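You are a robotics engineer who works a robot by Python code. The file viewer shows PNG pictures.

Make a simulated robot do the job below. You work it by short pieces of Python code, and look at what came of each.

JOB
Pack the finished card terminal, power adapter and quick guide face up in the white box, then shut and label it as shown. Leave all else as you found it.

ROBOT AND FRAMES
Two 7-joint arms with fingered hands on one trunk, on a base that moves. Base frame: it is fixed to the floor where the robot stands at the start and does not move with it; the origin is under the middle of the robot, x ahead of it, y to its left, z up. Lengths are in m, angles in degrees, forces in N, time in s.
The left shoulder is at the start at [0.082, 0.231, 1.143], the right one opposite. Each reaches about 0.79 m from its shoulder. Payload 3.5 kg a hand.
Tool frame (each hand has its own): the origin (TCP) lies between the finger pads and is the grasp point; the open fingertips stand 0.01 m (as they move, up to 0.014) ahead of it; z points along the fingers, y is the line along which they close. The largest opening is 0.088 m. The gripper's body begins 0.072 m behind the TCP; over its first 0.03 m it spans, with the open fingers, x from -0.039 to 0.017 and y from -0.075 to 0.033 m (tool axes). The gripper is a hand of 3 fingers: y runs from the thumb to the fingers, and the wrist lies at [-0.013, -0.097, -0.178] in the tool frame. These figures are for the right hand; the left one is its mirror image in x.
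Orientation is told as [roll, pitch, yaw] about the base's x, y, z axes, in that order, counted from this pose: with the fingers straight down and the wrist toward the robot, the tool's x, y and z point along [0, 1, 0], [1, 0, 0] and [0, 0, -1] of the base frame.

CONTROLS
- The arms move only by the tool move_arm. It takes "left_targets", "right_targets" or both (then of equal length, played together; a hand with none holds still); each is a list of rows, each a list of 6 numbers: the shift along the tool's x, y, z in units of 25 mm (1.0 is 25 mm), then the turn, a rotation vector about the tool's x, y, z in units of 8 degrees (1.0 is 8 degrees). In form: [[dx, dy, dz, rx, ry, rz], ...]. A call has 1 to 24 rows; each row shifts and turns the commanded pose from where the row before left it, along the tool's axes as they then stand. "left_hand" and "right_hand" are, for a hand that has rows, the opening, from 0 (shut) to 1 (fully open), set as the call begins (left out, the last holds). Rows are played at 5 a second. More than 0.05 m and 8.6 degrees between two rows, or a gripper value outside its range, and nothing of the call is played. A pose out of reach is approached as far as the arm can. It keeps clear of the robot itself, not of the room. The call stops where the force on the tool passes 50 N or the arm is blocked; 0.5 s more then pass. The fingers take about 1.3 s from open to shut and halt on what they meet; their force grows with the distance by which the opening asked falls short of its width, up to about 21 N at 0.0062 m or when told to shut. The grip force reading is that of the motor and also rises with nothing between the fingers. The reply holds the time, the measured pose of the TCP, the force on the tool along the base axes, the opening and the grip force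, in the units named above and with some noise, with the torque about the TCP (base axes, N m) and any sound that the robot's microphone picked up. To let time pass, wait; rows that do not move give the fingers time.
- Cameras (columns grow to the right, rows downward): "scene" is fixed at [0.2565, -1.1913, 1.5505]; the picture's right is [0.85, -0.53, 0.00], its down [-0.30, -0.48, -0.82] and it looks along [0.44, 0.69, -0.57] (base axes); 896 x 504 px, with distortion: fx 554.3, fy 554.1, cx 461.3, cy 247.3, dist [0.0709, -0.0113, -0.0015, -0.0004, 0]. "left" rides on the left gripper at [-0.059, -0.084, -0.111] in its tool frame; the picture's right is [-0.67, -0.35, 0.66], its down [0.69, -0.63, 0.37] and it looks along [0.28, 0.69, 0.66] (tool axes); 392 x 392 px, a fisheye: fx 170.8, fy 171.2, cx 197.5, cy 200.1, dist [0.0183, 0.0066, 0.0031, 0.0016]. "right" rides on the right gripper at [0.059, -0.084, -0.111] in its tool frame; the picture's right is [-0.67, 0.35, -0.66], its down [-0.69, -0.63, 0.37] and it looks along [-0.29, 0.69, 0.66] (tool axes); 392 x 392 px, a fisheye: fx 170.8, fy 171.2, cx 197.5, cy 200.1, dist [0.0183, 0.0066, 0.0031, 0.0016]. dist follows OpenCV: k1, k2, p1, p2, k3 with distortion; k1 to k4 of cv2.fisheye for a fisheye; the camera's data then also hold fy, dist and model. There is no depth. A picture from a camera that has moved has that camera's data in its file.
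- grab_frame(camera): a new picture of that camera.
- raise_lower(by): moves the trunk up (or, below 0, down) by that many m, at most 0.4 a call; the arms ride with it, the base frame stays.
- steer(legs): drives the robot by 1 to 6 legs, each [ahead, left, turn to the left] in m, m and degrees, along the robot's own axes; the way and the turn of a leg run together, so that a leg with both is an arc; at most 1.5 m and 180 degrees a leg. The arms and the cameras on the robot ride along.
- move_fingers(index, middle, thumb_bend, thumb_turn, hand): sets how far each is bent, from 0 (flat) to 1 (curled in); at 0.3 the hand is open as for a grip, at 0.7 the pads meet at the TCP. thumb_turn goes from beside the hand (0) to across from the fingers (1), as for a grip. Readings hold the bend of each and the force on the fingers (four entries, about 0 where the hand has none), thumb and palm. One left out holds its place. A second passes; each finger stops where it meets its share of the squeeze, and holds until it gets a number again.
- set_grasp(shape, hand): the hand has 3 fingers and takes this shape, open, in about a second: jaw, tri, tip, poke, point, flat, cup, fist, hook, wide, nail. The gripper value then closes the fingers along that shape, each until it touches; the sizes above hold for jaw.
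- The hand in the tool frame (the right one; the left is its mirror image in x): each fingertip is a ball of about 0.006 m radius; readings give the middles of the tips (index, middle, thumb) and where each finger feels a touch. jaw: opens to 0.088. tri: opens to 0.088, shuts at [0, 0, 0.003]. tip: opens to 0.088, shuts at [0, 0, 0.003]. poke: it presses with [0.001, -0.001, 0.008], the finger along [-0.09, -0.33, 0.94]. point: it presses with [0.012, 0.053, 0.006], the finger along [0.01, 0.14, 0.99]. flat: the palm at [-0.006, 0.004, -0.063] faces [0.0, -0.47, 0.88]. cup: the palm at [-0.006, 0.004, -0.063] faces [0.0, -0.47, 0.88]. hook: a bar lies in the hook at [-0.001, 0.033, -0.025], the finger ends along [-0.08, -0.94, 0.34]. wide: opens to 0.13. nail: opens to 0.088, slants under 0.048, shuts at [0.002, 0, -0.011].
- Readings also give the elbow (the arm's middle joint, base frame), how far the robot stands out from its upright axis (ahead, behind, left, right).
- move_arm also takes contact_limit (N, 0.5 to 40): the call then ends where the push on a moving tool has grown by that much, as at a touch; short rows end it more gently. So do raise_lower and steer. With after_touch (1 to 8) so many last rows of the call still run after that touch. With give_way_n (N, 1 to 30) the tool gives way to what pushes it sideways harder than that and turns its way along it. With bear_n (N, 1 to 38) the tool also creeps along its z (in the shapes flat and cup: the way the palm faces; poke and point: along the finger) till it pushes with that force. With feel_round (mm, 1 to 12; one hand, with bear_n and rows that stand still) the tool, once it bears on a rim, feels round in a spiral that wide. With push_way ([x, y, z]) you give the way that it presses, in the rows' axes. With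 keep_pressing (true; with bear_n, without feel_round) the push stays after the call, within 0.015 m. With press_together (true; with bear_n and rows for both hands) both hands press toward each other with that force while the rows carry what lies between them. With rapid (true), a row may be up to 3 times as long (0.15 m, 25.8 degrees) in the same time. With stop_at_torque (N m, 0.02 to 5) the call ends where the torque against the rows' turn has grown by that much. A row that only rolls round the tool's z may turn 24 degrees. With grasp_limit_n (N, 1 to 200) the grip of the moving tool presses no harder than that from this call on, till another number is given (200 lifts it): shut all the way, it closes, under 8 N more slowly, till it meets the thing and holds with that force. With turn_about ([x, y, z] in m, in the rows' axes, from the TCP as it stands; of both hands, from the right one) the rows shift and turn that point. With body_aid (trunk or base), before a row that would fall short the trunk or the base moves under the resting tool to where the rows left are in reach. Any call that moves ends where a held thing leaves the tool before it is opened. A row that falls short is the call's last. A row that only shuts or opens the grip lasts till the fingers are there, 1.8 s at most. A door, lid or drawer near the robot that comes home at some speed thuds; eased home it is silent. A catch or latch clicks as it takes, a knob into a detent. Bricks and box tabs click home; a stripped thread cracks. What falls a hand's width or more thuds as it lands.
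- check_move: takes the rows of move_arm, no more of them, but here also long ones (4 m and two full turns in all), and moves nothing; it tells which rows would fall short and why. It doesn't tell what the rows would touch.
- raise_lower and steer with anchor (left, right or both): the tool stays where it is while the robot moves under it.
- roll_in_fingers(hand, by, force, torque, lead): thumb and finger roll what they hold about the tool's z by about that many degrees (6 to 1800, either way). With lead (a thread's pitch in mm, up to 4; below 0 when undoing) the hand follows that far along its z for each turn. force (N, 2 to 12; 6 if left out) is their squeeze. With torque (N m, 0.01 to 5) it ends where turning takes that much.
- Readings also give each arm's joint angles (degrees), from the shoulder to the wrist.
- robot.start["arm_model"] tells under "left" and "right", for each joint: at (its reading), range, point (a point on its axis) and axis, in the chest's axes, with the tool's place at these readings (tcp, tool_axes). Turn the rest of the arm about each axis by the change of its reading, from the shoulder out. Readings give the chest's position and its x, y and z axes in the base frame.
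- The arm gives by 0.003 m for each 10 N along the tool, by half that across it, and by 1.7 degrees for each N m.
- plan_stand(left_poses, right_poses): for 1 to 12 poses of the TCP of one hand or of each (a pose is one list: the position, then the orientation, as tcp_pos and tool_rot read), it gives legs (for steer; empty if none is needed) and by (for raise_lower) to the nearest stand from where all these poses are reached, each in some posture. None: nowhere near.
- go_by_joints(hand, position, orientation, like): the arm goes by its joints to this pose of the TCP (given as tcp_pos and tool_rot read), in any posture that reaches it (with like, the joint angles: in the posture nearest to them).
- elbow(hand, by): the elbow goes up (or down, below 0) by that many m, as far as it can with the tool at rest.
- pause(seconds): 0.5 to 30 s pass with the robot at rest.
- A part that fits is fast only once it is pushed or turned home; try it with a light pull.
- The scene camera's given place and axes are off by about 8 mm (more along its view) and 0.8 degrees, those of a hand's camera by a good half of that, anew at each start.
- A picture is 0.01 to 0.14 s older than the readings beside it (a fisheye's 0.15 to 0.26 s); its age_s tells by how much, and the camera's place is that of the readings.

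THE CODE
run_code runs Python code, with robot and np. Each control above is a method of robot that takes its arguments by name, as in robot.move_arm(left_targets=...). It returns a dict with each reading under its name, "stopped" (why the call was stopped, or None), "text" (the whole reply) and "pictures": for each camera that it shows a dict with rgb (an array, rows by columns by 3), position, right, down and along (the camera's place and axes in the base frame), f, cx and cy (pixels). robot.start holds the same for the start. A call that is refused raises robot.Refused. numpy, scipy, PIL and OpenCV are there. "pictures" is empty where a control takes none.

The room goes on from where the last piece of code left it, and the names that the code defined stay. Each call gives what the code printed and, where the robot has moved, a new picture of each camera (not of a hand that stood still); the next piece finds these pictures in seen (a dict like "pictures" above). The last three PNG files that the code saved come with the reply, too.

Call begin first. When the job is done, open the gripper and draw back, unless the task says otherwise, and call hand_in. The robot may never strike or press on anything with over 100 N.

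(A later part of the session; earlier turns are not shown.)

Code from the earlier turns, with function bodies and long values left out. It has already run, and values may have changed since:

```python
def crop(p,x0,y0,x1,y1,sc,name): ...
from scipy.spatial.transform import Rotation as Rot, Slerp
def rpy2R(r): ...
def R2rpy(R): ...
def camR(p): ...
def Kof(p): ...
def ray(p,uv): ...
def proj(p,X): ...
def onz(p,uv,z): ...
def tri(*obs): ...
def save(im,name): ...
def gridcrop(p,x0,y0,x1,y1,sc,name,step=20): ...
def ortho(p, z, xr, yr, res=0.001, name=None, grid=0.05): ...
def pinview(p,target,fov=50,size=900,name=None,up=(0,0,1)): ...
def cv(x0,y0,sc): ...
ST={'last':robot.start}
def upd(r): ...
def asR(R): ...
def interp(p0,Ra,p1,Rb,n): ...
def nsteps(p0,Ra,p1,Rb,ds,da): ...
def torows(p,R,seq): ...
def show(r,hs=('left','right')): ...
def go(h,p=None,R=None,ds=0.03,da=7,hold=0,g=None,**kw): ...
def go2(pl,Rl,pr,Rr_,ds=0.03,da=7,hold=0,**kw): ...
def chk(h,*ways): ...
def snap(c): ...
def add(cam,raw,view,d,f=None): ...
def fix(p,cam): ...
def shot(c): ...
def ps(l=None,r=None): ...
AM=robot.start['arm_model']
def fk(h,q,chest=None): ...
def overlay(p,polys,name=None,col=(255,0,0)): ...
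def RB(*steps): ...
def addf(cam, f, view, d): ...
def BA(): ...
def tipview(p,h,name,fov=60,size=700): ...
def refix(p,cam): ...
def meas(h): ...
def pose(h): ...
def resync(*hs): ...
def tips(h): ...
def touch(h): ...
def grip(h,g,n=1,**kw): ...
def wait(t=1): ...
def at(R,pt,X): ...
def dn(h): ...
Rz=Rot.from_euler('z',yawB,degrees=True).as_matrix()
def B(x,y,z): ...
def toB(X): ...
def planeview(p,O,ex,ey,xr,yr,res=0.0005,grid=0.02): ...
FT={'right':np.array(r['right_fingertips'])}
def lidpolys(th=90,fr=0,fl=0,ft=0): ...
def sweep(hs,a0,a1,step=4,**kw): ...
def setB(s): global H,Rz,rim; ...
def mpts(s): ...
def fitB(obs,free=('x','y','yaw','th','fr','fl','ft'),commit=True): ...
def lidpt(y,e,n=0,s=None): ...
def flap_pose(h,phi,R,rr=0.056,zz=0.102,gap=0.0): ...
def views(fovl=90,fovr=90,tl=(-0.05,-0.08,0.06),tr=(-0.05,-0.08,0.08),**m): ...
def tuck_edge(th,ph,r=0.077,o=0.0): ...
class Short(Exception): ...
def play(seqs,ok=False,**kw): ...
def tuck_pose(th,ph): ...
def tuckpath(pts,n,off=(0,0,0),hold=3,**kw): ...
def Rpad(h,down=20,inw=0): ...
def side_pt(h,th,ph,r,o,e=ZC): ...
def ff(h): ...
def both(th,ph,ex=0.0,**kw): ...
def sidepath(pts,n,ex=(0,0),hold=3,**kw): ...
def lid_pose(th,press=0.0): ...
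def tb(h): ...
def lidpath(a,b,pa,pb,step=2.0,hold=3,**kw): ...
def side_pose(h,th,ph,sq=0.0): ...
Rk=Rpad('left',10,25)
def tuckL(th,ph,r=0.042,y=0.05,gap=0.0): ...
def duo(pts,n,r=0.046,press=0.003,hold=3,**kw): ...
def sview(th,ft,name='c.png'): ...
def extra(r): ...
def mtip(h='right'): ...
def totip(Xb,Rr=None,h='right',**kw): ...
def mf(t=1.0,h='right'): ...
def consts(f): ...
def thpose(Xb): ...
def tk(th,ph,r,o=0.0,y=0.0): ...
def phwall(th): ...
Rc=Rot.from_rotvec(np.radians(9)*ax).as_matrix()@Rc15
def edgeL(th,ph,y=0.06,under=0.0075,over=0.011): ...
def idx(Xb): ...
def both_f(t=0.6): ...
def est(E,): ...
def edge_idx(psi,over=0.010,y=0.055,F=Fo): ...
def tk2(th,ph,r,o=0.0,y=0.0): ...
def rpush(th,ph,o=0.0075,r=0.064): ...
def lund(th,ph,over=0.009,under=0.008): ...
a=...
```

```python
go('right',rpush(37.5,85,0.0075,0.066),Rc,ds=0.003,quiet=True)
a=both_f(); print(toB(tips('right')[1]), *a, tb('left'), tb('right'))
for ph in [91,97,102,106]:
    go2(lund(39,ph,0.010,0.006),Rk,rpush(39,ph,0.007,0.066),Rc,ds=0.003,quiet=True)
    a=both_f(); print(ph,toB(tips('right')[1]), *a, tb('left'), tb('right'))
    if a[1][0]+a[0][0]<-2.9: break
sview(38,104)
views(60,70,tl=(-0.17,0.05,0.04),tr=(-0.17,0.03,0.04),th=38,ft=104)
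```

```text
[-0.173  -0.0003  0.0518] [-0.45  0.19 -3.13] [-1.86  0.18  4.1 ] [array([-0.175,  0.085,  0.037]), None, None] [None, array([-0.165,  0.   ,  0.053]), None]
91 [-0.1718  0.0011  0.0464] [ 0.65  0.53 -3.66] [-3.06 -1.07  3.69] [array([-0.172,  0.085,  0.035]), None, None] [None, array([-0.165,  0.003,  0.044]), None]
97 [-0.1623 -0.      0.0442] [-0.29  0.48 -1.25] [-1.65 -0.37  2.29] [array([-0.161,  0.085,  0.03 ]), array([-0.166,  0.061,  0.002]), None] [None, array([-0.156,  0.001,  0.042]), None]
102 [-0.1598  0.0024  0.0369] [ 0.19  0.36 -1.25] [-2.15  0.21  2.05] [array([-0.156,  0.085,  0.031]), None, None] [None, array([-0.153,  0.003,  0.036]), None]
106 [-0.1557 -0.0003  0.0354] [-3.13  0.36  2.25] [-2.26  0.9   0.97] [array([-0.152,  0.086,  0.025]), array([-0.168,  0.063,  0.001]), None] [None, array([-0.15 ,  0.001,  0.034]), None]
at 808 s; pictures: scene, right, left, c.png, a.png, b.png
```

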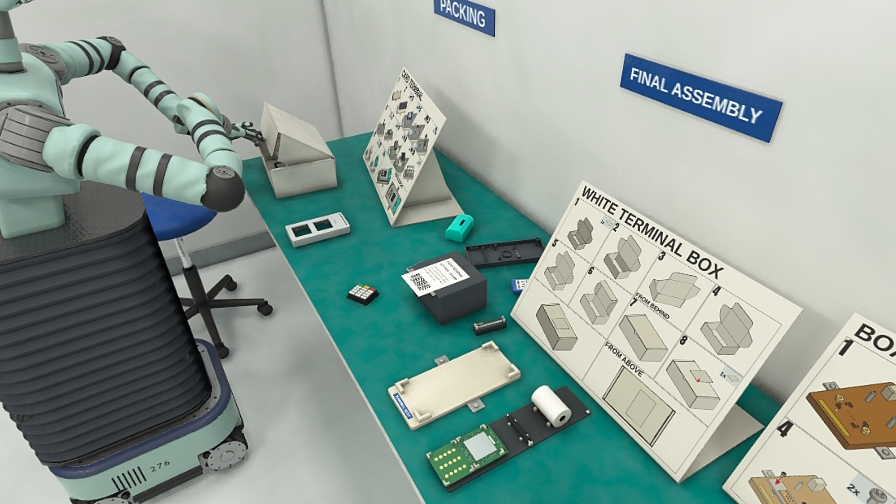

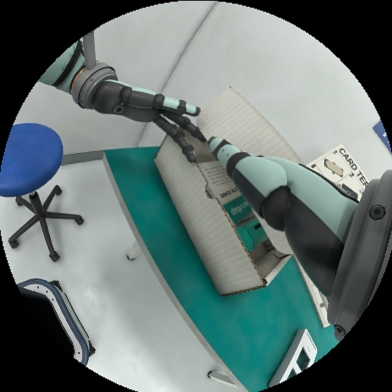

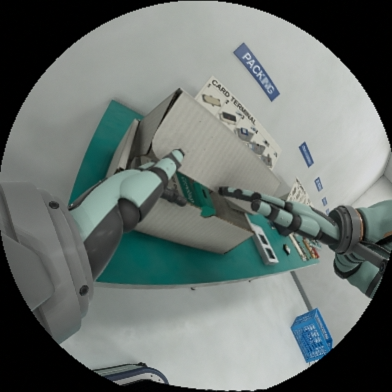

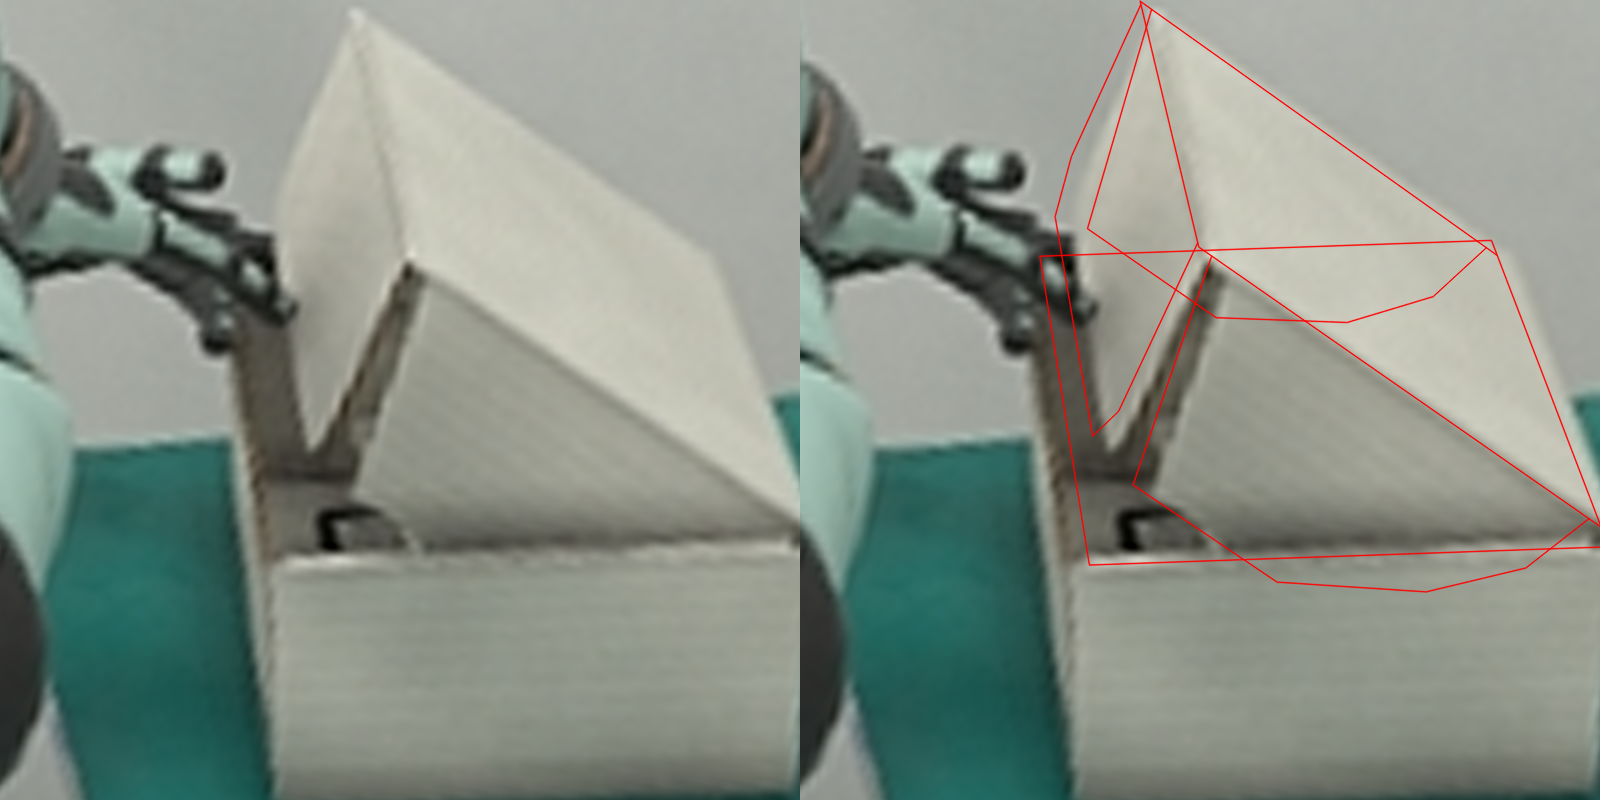

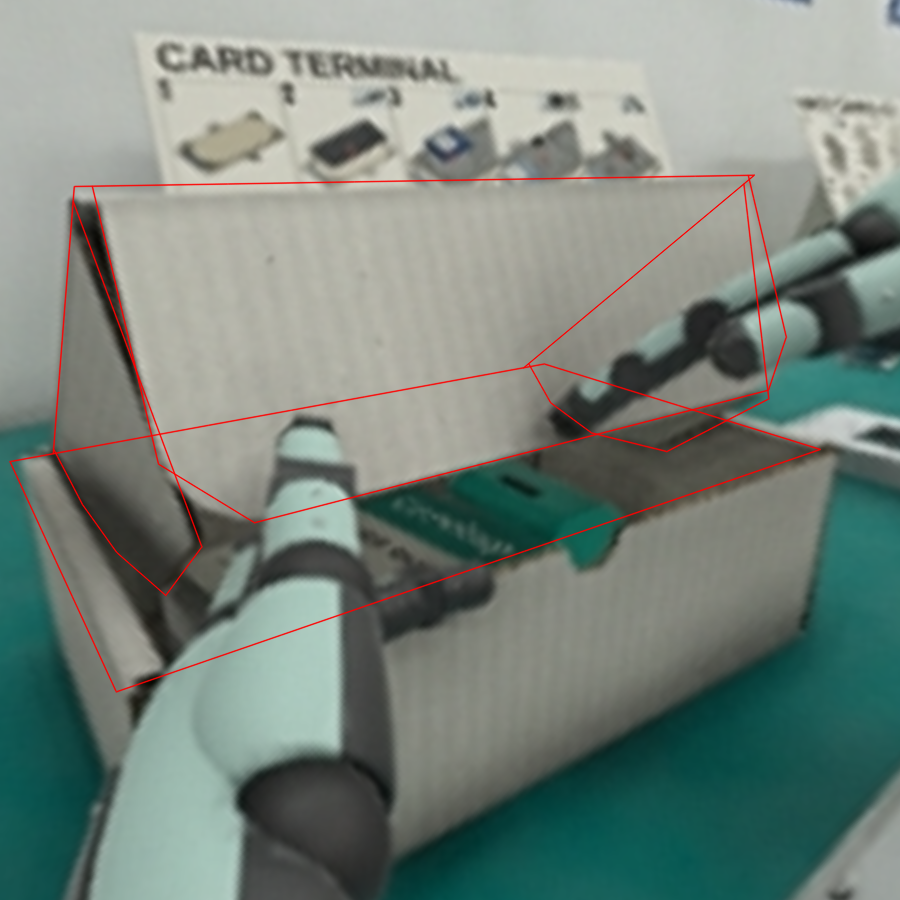

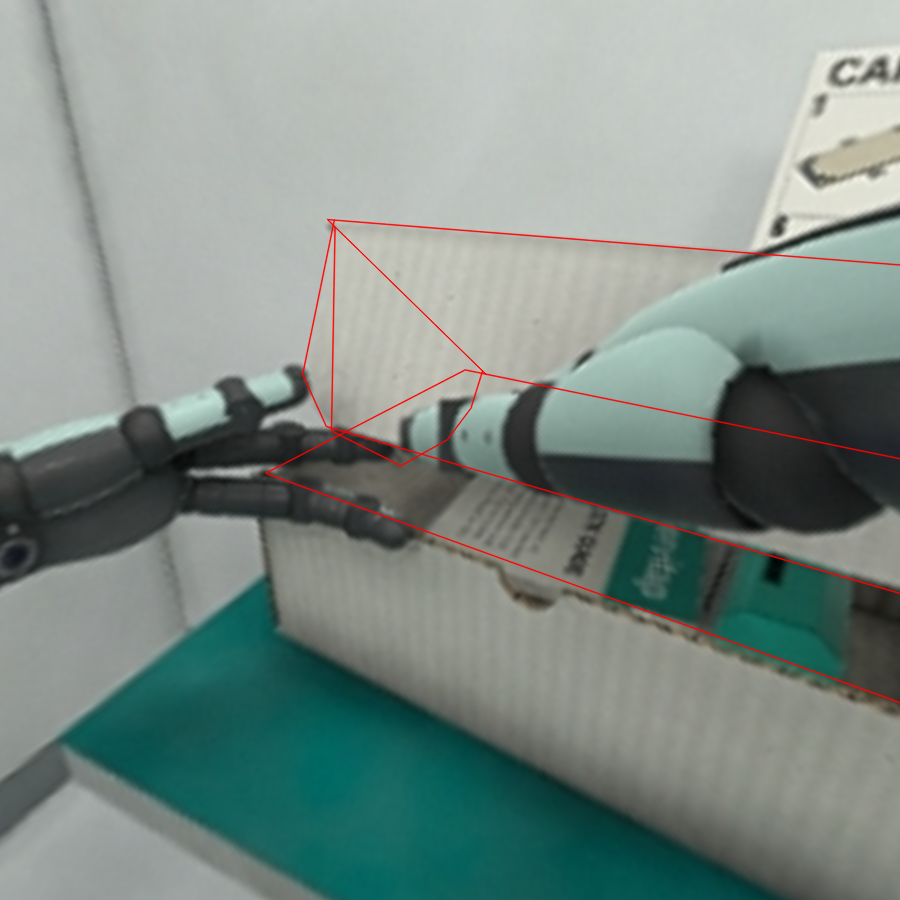

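```python
pl_=pose('left')[0]
go('left',pl_+Rz@np.array([-0.008,0,0.001]),Rk,ds=0.003,quiet=True)
go('left',pl_+Rz@np.array([-0.025,0.003,0.0]),Rk,ds=0.004,quiet=True)
a=both_f(); print(toB(tips('right')[1]), *a, tb('left'), tb('right'))
go('left',pl_+Rz@np.array([-0.07,0.03,0.01]),Rk,ds=0.01,quiet=True)
for th in [35,31,28,26]:
    go('right',rpush(th,105,0.007,0.066),Rc,ds=0.003,quiet=True)
    a=both_f(); print(th,toB(tips('right')[1]), *a, tb('left'), tb('right'))
sview(26,105)
views(60,70,tl=(-0.17,0.05,0.02),tr=(-0.17,0.03,0.02),th=26,ft=105)
```

```text
[-0.1582 -0.0002  0.0352] [-0.23  0.25  0.08] [-1.88  0.17  0.07] [] [None, array([-0.148,  0.001,  0.036]), None]
35 [-0.16    0.0006  0.0257] [-0.02  0.38  0.13] [-1.53  0.39 -0.07] [] [None, array([-0.152,  0.003,  0.024]), None]
31 [-0.1621  0.0003  0.0145] [-0.18  0.38  0.14] [-2.12 -0.01 -0.02] [] [None, array([-0.154,  0.002,  0.014]), None]
28 [-0.1601  0.0015  0.0106] [ 0.    0.34 -0.18] [-1.78 -0.44  0.08] [] [None, array([-0.151,  0.002,  0.01 ]), None]
26 [-0.1635  0.0012  0.0006] [-0.36 -0.06 -0.03] [-1.96  0.71  0.19] [] [None, array([-0.155,  0.004,  0.001]), None]
at 820 s; pictures: scene, right, left, c.png, a.png, b.png
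```

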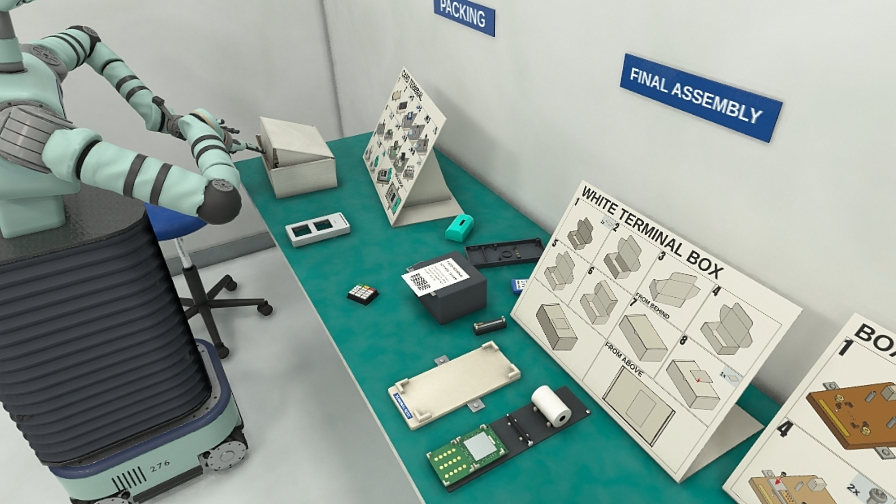

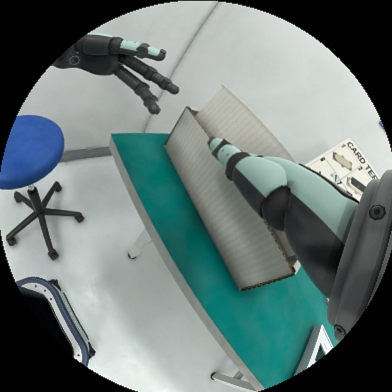

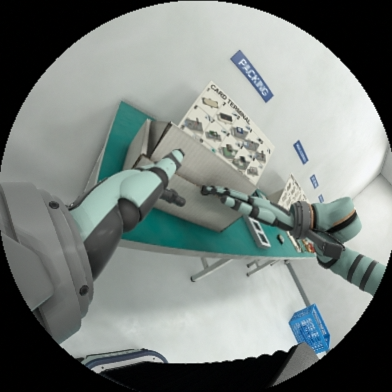

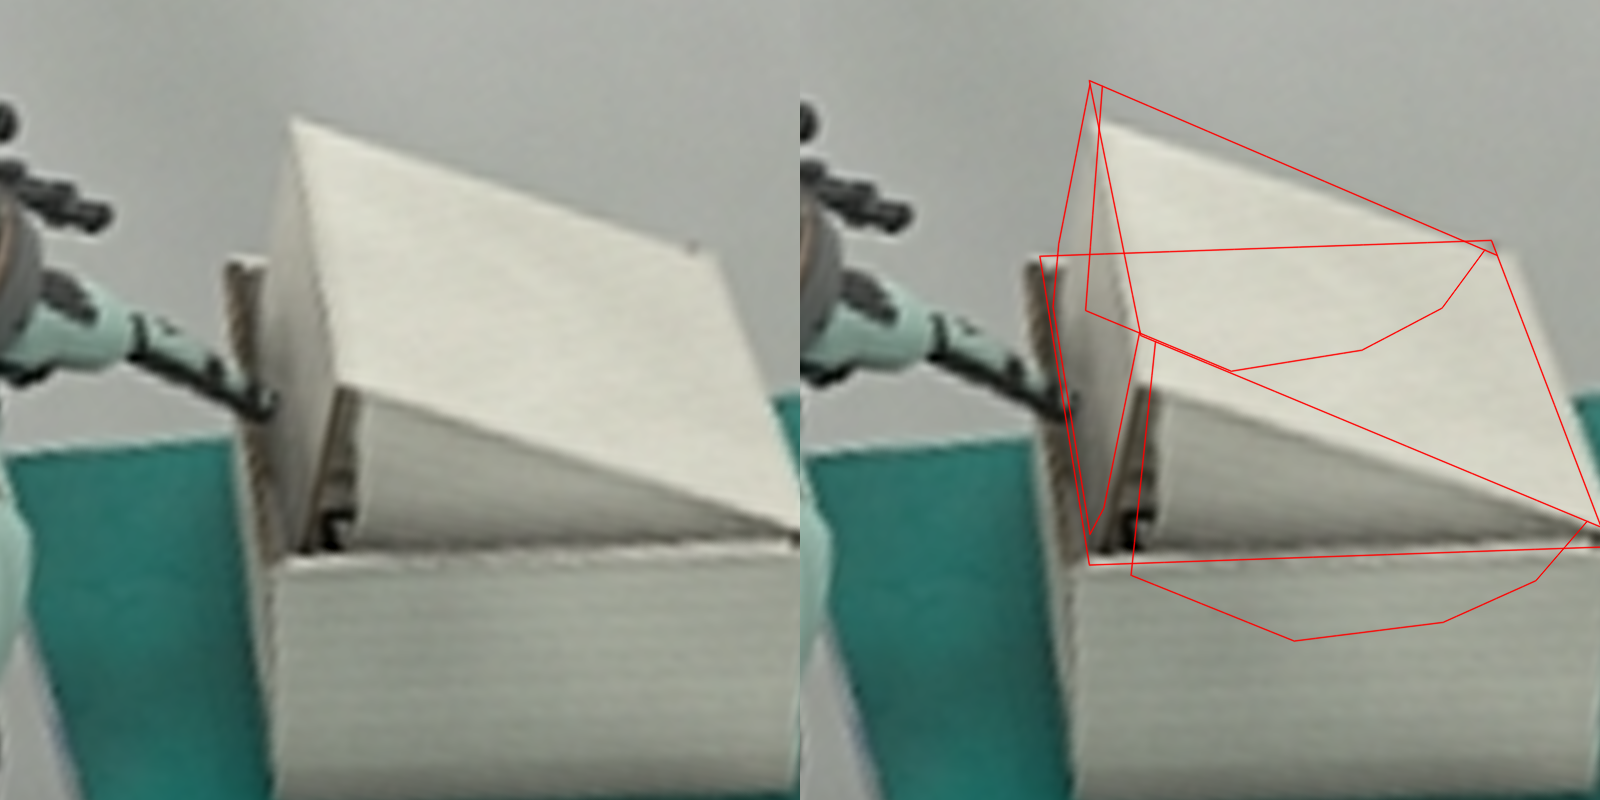

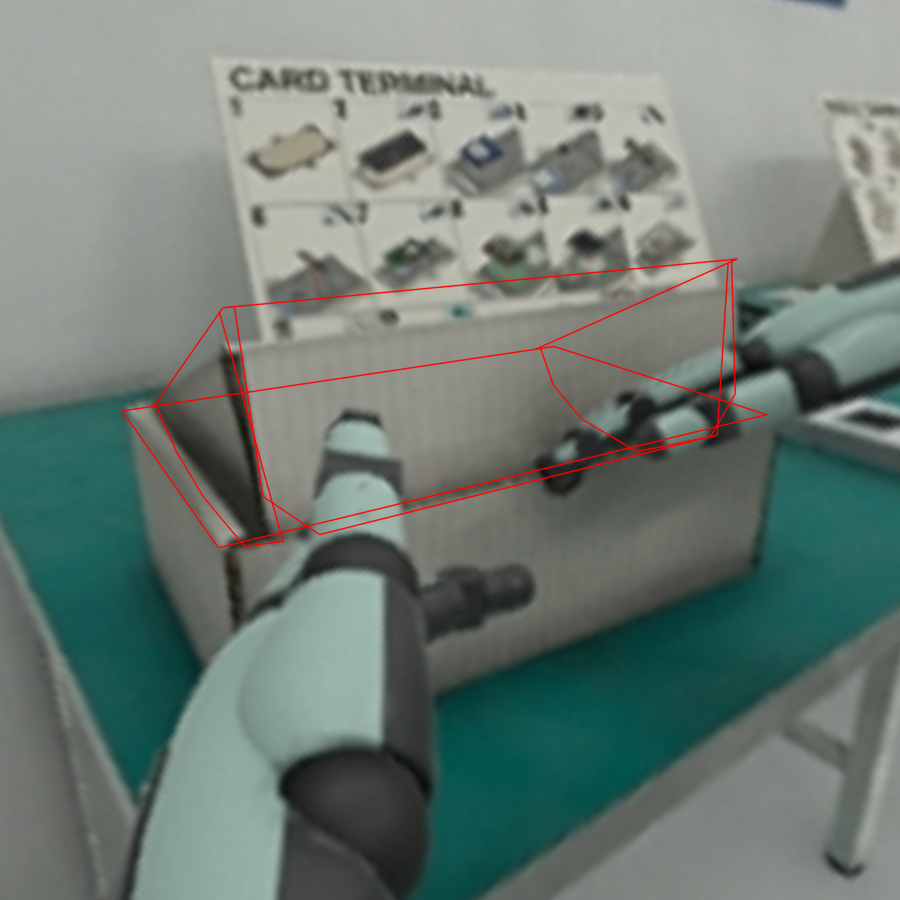

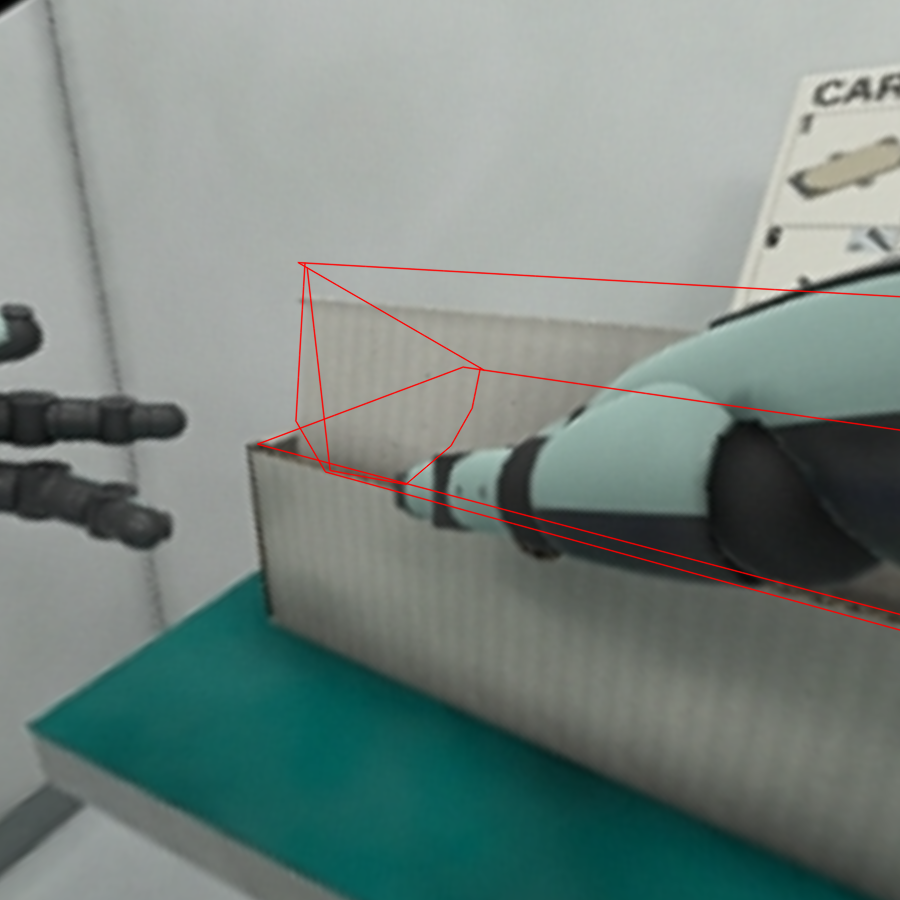

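```python
pr_=pose('right')[0]
go('right',pr_+Rz@np.array([-0.02,0,0.004]),Rc,ds=0.004,quiet=True)
go('left',pose('left')[0]+Rz@np.array([-0.01,0.06,0.02]),Rk,ds=0.02,quiet=True)
go('right',pr_+Rz@np.array([-0.025,0,0.085]),Rc,ds=0.02,quiet=True)
def lidtip(th,e=0.135,up=0.0075,y=-0.005):
    a=np.radians(th); return (-e*np.cos(a)+up*np.sin(a),y,-0.004+e*np.sin(a)+up*np.cos(a))
totip(lidtip(29),Rc,ds=0.015,hold=1,quiet=True)
fr0=mf(1.0); fl0=np.array(ST['last']['left_mean force'])
for th in [23,19,15,11,8,5,3,1]:
    totip(lidtip(th),Rc,ds=0.003,quiet=True)
    a=both_f(); print(th,toB(tips('right')[1]), a[1], tb('right'))
    if a[1][2]>7: break
sview(1,90)
q=shot('right'); pinview(q,B(-0.13,0,0),fov=80,size=900,name='b.png')
```

```text
23 [-0.1209 -0.0044  0.0566] [0.24 0.   0.43] [None, array([-0.124, -0.004,  0.05 ]), None]
19 [-0.1262 -0.0039  0.0455] [0.49 0.15 0.49] [None, array([-0.127, -0.003,  0.044]), None]
15 [-0.1279 -0.0046  0.0367] [-0.08 -0.21  0.35] [None, array([-0.129, -0.005,  0.031]), None]
11 [-0.1294 -0.0048  0.0282] [-0.52 -0.02 -0.09] []
8 [-0.1322 -0.0042  0.0219] [-0.1   0.4   0.18] [None, array([-0.132, -0.005,  0.016]), None]
5 [-0.1332 -0.0048  0.0145] [0.14 0.32 0.78] [None, array([-0.134, -0.005,  0.008]), None]
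3 [-0.1342 -0.0043  0.0129] [-0.31 -0.5   1.3 ] [None, array([-0.134, -0.004,  0.006]), None]
1 [-0.1336 -0.0064  0.0052] [ 0.15 -0.01  0.82] [None, array([-0.134, -0.005,  0.002]), None]
at 841 s; pictures: scene, right, left, c.png, b.png
```

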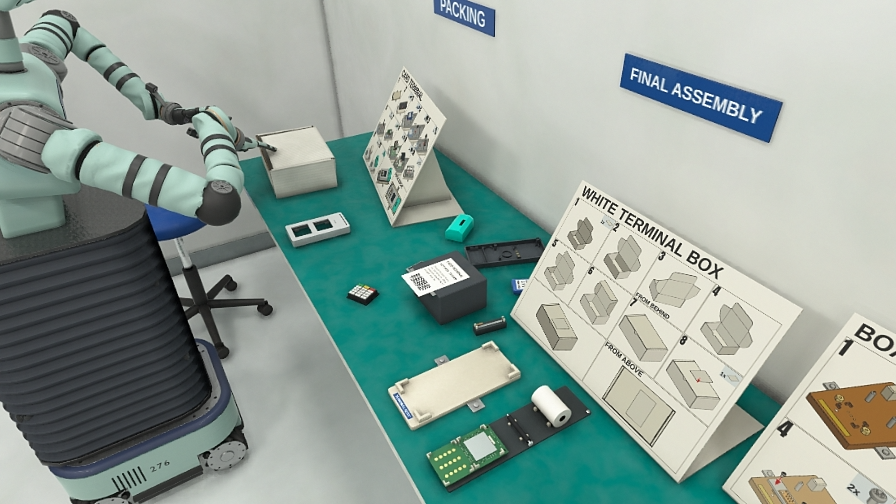

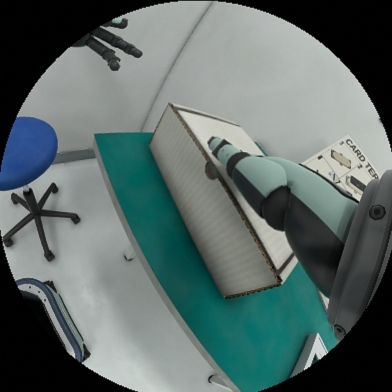

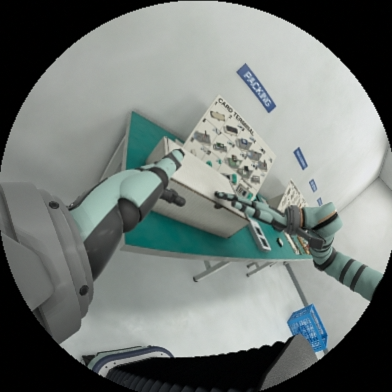

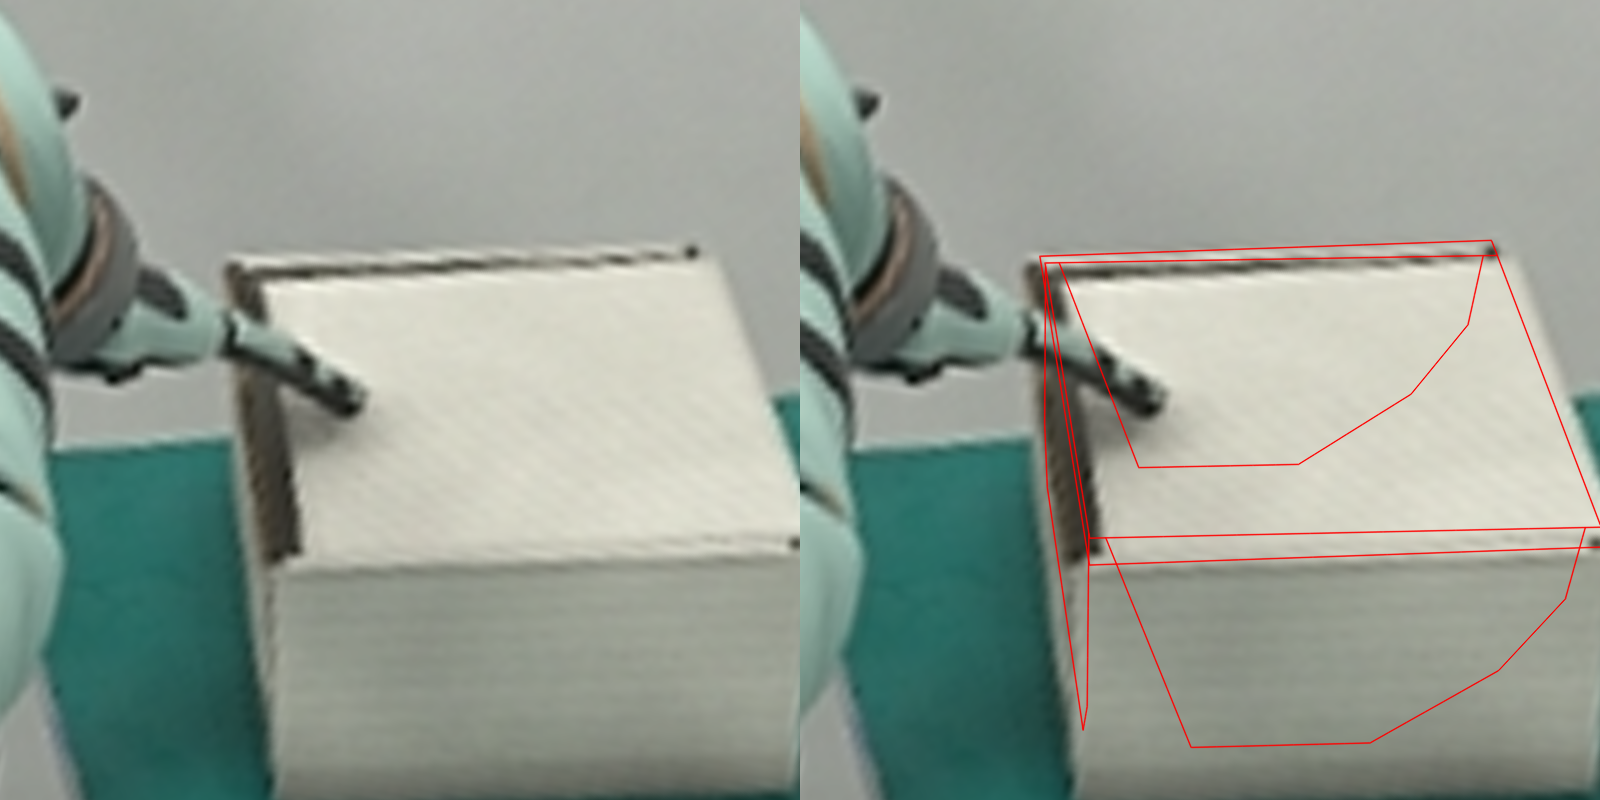

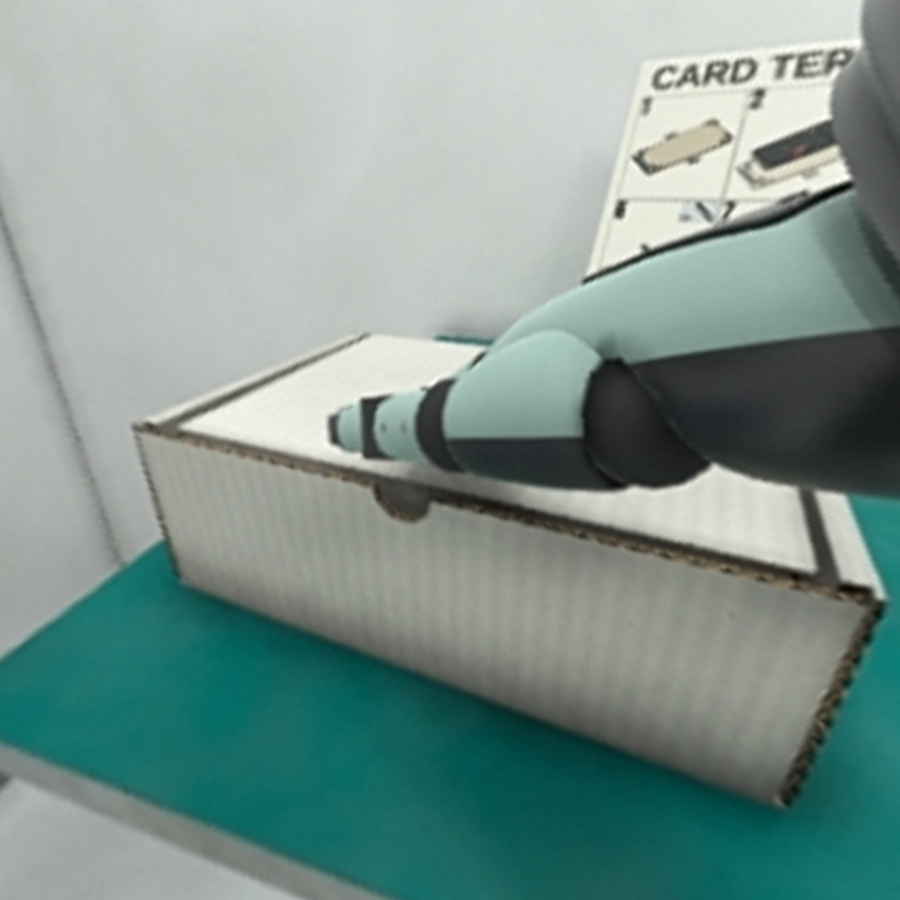

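```python
for th in [0,-1,-2]:
    r_=totip(lidtip(th),Rc,ds=0.003,quiet=True)
    a=both_f(); print(th,toB(tips('right')[1]), a[1], tb('right')); extra(r_)
    if a[1][2]>4: break
for th in [2,5,12]:
    totip(lidtip(th),Rc,ds=0.003,quiet=True)
    a=both_f(); print(th,toB(tips('right')[1]), a[1], tb('right'))
totip((-0.15,-0.01,0.06),Rc,hold=2,quiet=True)
mf(10)
p=shot('scene'); pinview(p,B(-0.1,0,0),fov=14,size=900,name='a.png')
q=shot('right'); pinview(q,B(-0.13,0,0),fov=80,size=900,name='b.png')
l=shot('left'); pinview(l,B(-0.13,0,0),fov=70,size=900,name='c.png')
```

```text
0 [-0.1335 -0.0053  0.0048] [-0.04  0.38  1.26] [None, array([-0.133, -0.005, -0.   ]), None]
-1 [-0.1333 -0.0047  0.0032] [-0.62 -0.28  3.89] [None, array([-0.133, -0.004, -0.   ]), None]
-2 [-0.1342 -0.004   0.0044] [-1.14 -1.5   6.78] [None, array([-0.134, -0.003, -0.001]), None]
2 [-0.1357 -0.0061  0.0049] [-0.14 -0.03  2.07] [None, array([-0.137, -0.006, -0.   ]), None]
5 [-0.1337 -0.0038  0.0115] [-0.03  0.28  0.16] []
12 [-0.1301 -0.0039  0.028 ] [-0.17  0.52  0.31] []
at 861 s; pictures: scene, right, a.png, b.png, c.png
```

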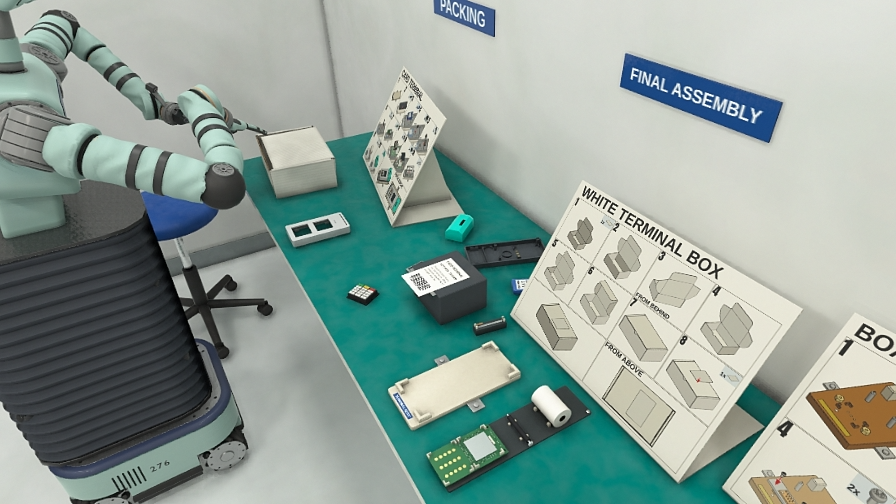

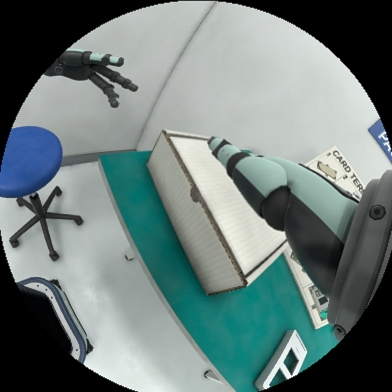

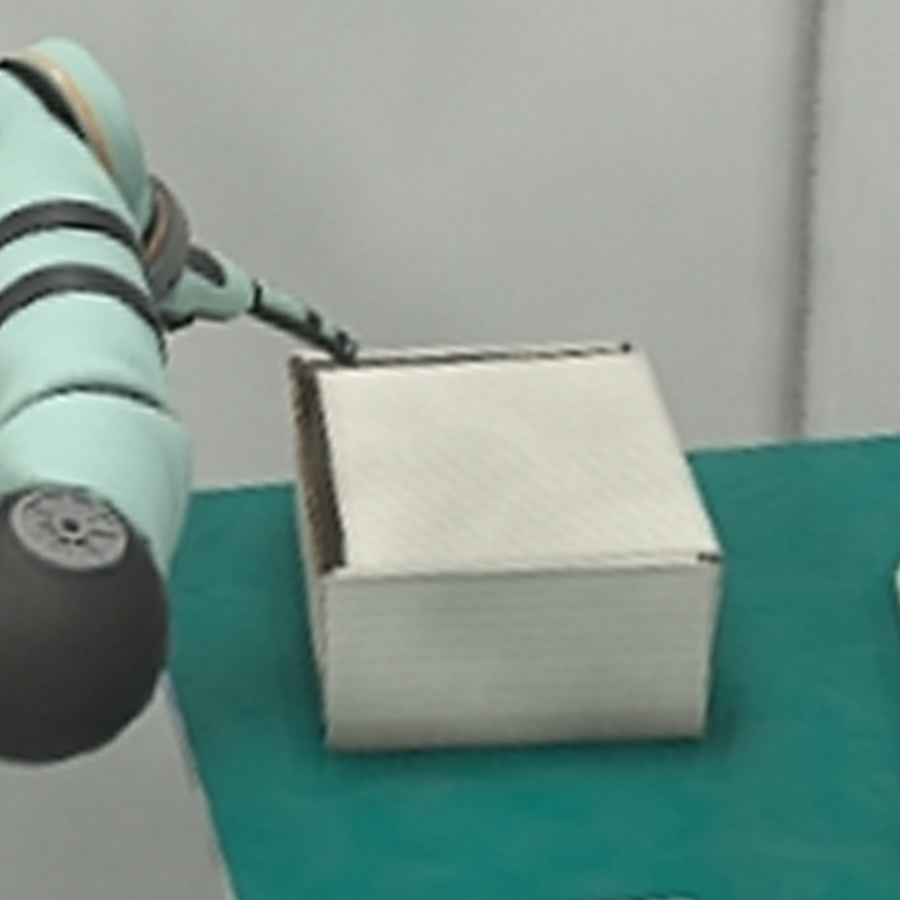

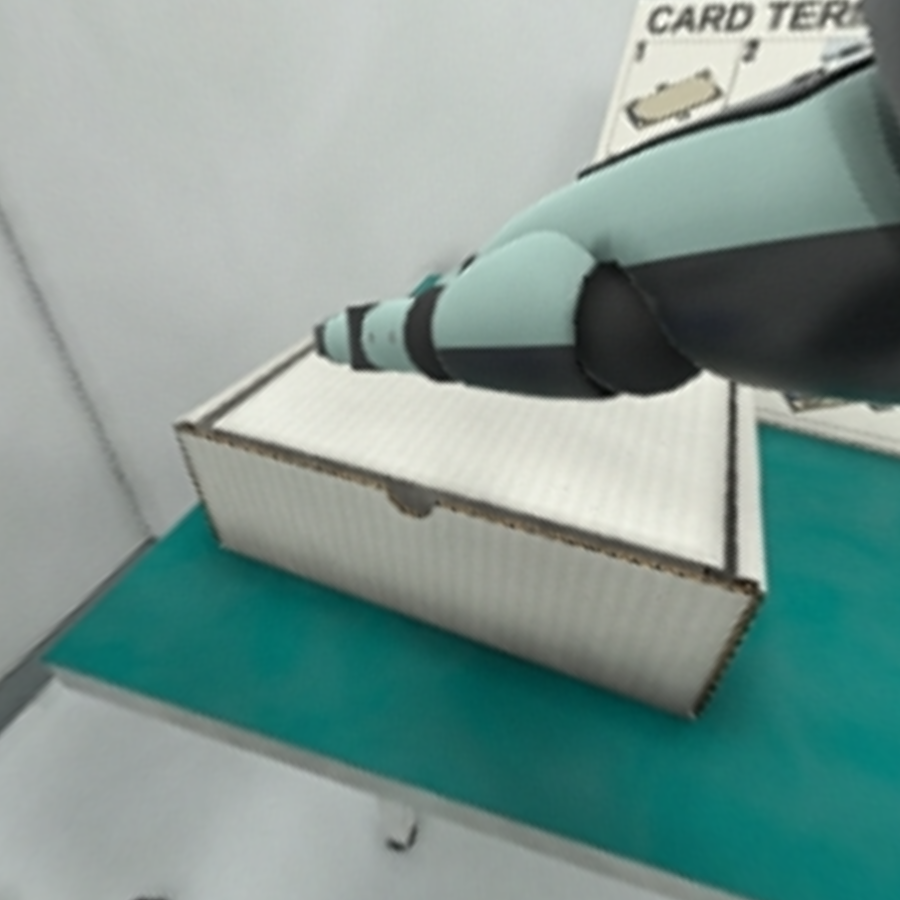

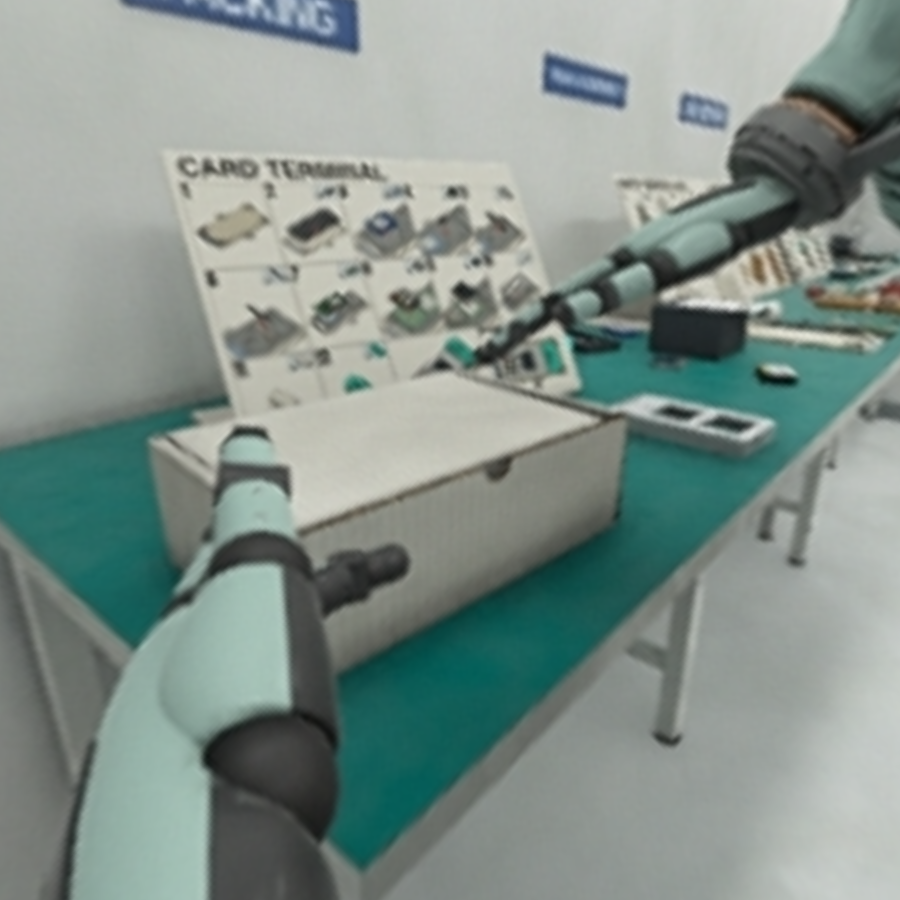

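```python
def Rup(alpha=0,yaw=0):
    M=np.array([[0.,0,1],[-1,0,0],[0,-1,0]])   # x=(0,-1,0), y=(0,0,-1), z=(1,0,0)
    return Rot.from_euler('z',yaw,degrees=True).as_matrix()@Rot.from_euler('y',alpha,degrees=True).as_matrix()@M
print(np.linalg.det(Rup()), R2rpy(Rup(5)), R2rpy(Rup(25,-8)))
for h in ['left','right']:
    print(h,[ (j['range'],j['at']) for j in (AM[h]['joints'] if 'joints' in AM[h] else [])] or AM[h])
    print(ST['last'][h+'_joint angles'])
pk=[list(np.r_[0.632,-0.438,0.874,R2rpy(Rup(3))]),list(np.r_[0.56,-0.438,0.874,R2rpy(Rup(3))]),list(np.r_[0.56,-0.438,0.98,R2rpy(Rup(3))])]
pl_=[list(np.r_[B(-0.115,-0.019,0.045),R2rpy(Rup(25,-8))]),list(np.r_[B(-0.16,-0.019,0.07),R2rpy(Rup(25,-8))])]
for h in ['left','right']:
    for nm,ps_ in [('pick',pk),('place',pl_)]:
        print(h,nm,robot.plan_stand(**{h+'_poses':[[float(v) for v in p_] for p_ in ps_]})['text'])
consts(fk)
```

```text
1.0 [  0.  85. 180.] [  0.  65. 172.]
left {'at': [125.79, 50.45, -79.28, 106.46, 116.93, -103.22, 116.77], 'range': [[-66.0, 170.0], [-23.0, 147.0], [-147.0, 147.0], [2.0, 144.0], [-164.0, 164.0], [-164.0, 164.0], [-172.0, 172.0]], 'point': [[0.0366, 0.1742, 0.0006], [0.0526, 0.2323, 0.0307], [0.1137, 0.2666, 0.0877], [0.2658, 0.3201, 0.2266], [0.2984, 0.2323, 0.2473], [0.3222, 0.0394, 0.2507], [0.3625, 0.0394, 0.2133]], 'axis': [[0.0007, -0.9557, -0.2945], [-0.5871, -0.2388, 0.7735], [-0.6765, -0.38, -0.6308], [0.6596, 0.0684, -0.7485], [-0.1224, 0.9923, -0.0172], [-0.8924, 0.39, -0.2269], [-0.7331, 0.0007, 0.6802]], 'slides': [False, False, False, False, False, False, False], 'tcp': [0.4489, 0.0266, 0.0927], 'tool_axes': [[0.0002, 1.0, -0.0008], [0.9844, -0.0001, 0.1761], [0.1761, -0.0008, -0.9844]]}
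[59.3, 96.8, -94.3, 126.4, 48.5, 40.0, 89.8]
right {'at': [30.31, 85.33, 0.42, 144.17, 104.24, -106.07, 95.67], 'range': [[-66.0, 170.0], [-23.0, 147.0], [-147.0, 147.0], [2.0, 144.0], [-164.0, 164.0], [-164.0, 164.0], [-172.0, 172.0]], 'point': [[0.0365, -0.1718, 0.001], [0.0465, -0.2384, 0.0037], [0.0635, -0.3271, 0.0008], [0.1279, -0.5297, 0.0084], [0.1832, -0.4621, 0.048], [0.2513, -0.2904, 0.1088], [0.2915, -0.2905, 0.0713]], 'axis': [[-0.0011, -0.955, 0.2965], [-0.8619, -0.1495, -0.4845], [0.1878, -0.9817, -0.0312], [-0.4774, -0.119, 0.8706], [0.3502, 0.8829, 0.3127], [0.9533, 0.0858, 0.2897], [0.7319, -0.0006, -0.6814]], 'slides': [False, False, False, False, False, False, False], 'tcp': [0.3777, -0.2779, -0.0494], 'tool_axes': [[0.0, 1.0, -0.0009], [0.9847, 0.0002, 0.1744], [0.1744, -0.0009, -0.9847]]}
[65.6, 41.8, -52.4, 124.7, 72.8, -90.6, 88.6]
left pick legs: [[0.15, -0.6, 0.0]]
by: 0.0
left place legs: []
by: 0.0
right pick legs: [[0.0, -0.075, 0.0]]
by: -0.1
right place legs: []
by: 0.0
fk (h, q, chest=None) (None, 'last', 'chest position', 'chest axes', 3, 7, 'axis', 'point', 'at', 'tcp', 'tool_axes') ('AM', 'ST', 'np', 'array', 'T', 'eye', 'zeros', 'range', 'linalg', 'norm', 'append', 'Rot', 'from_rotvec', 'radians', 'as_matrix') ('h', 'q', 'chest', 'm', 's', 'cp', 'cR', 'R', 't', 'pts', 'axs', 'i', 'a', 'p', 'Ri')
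at 861 s; pictures: scene
```

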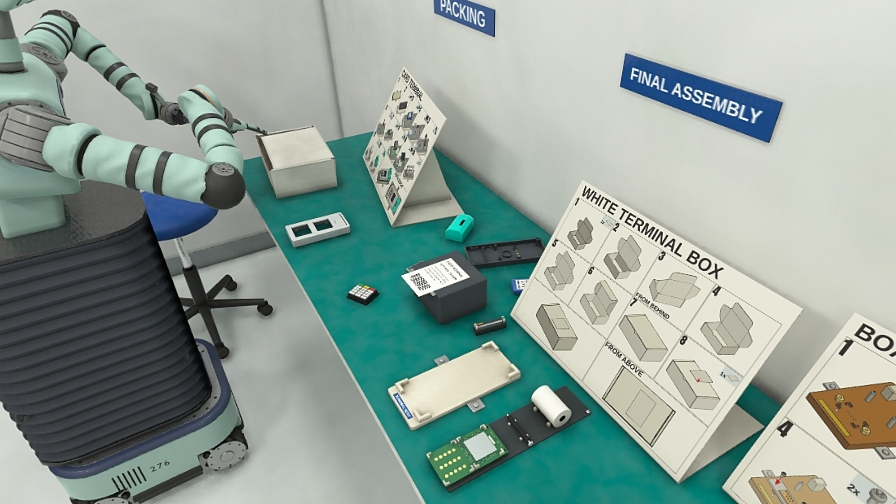

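```python
print(chk('right',(pose('right')[0]+[0,0,0.05],Rc),(np.array([0.47,0.0,1.02]),rpy2R([0,-10,15])))['text'])
go('right',pose('right')[0]+[0,0,0.05],Rc,quiet=True)
go('right',np.array([0.47,0.0,1.02]),rpy2R([0,-10,15]),quiet=True)
print(pose('left'))
print(chk('left',(pose('left')[0]+[0.0,0,0.09],Rk),(np.array([0.50,0.42,1.04]),Rup(15,-15)),(B(-0.16,-0.019,0.10),Rup(25,-8)),(B(-0.115,-0.019,0.045),Rup(25,-8)))['text'])
```

```text
every row is in reach
right fingertips at the last pose, as now bent (base frame): [[0.541, 0.029, 1.055], [0.555, 0.013, 1.052], [0.501, 0.043, 1.068]]
every row is in reach
right fingertips at the last pose, as now bent (base frame): [[0.541, 0.029, 1.055], [0.555, 0.013, 1.052], [0.501, 0.043, 1.068]]
(array([0.4424, 0.4659, 0.932 ]), array([[-0.1477,  0.986 , -0.0778],
       [ 0.0903, -0.0649, -0.9938],
       [-0.9849, -0.1538, -0.0794]]))
left hand would fall short: row 2, 3, 4 (row 2: joint 4, 7 at its end (1 is at the shoulder); short by 0.056 m and 88.0 degrees; another posture of the arm reaches the last pose; with body_aid the robot looks for a place from which the rows are in reach)
left fingertips at the last pose, as now bent (base frame): [[0.556, 0.3, 0.861], [0.59, 0.276, 0.876], [0.557, 0.324, 0.9]]
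left hand would fall short: row 2, 3, 4 (row 2: joint 4, 7 at its end (1 is at the shoulder); short by 0.056 m and 88.0 degrees; another posture of the arm reaches the last pose; with body_aid the robot looks for a place from which the rows are in reach)
left fingertips at the last pose, as now bent (base frame): [[0.556, 0.3, 0.861], [0.59, 0.276, 0.876], [0.557, 0.324, 0.9]]
at 864 s; pictures: scene, right
```

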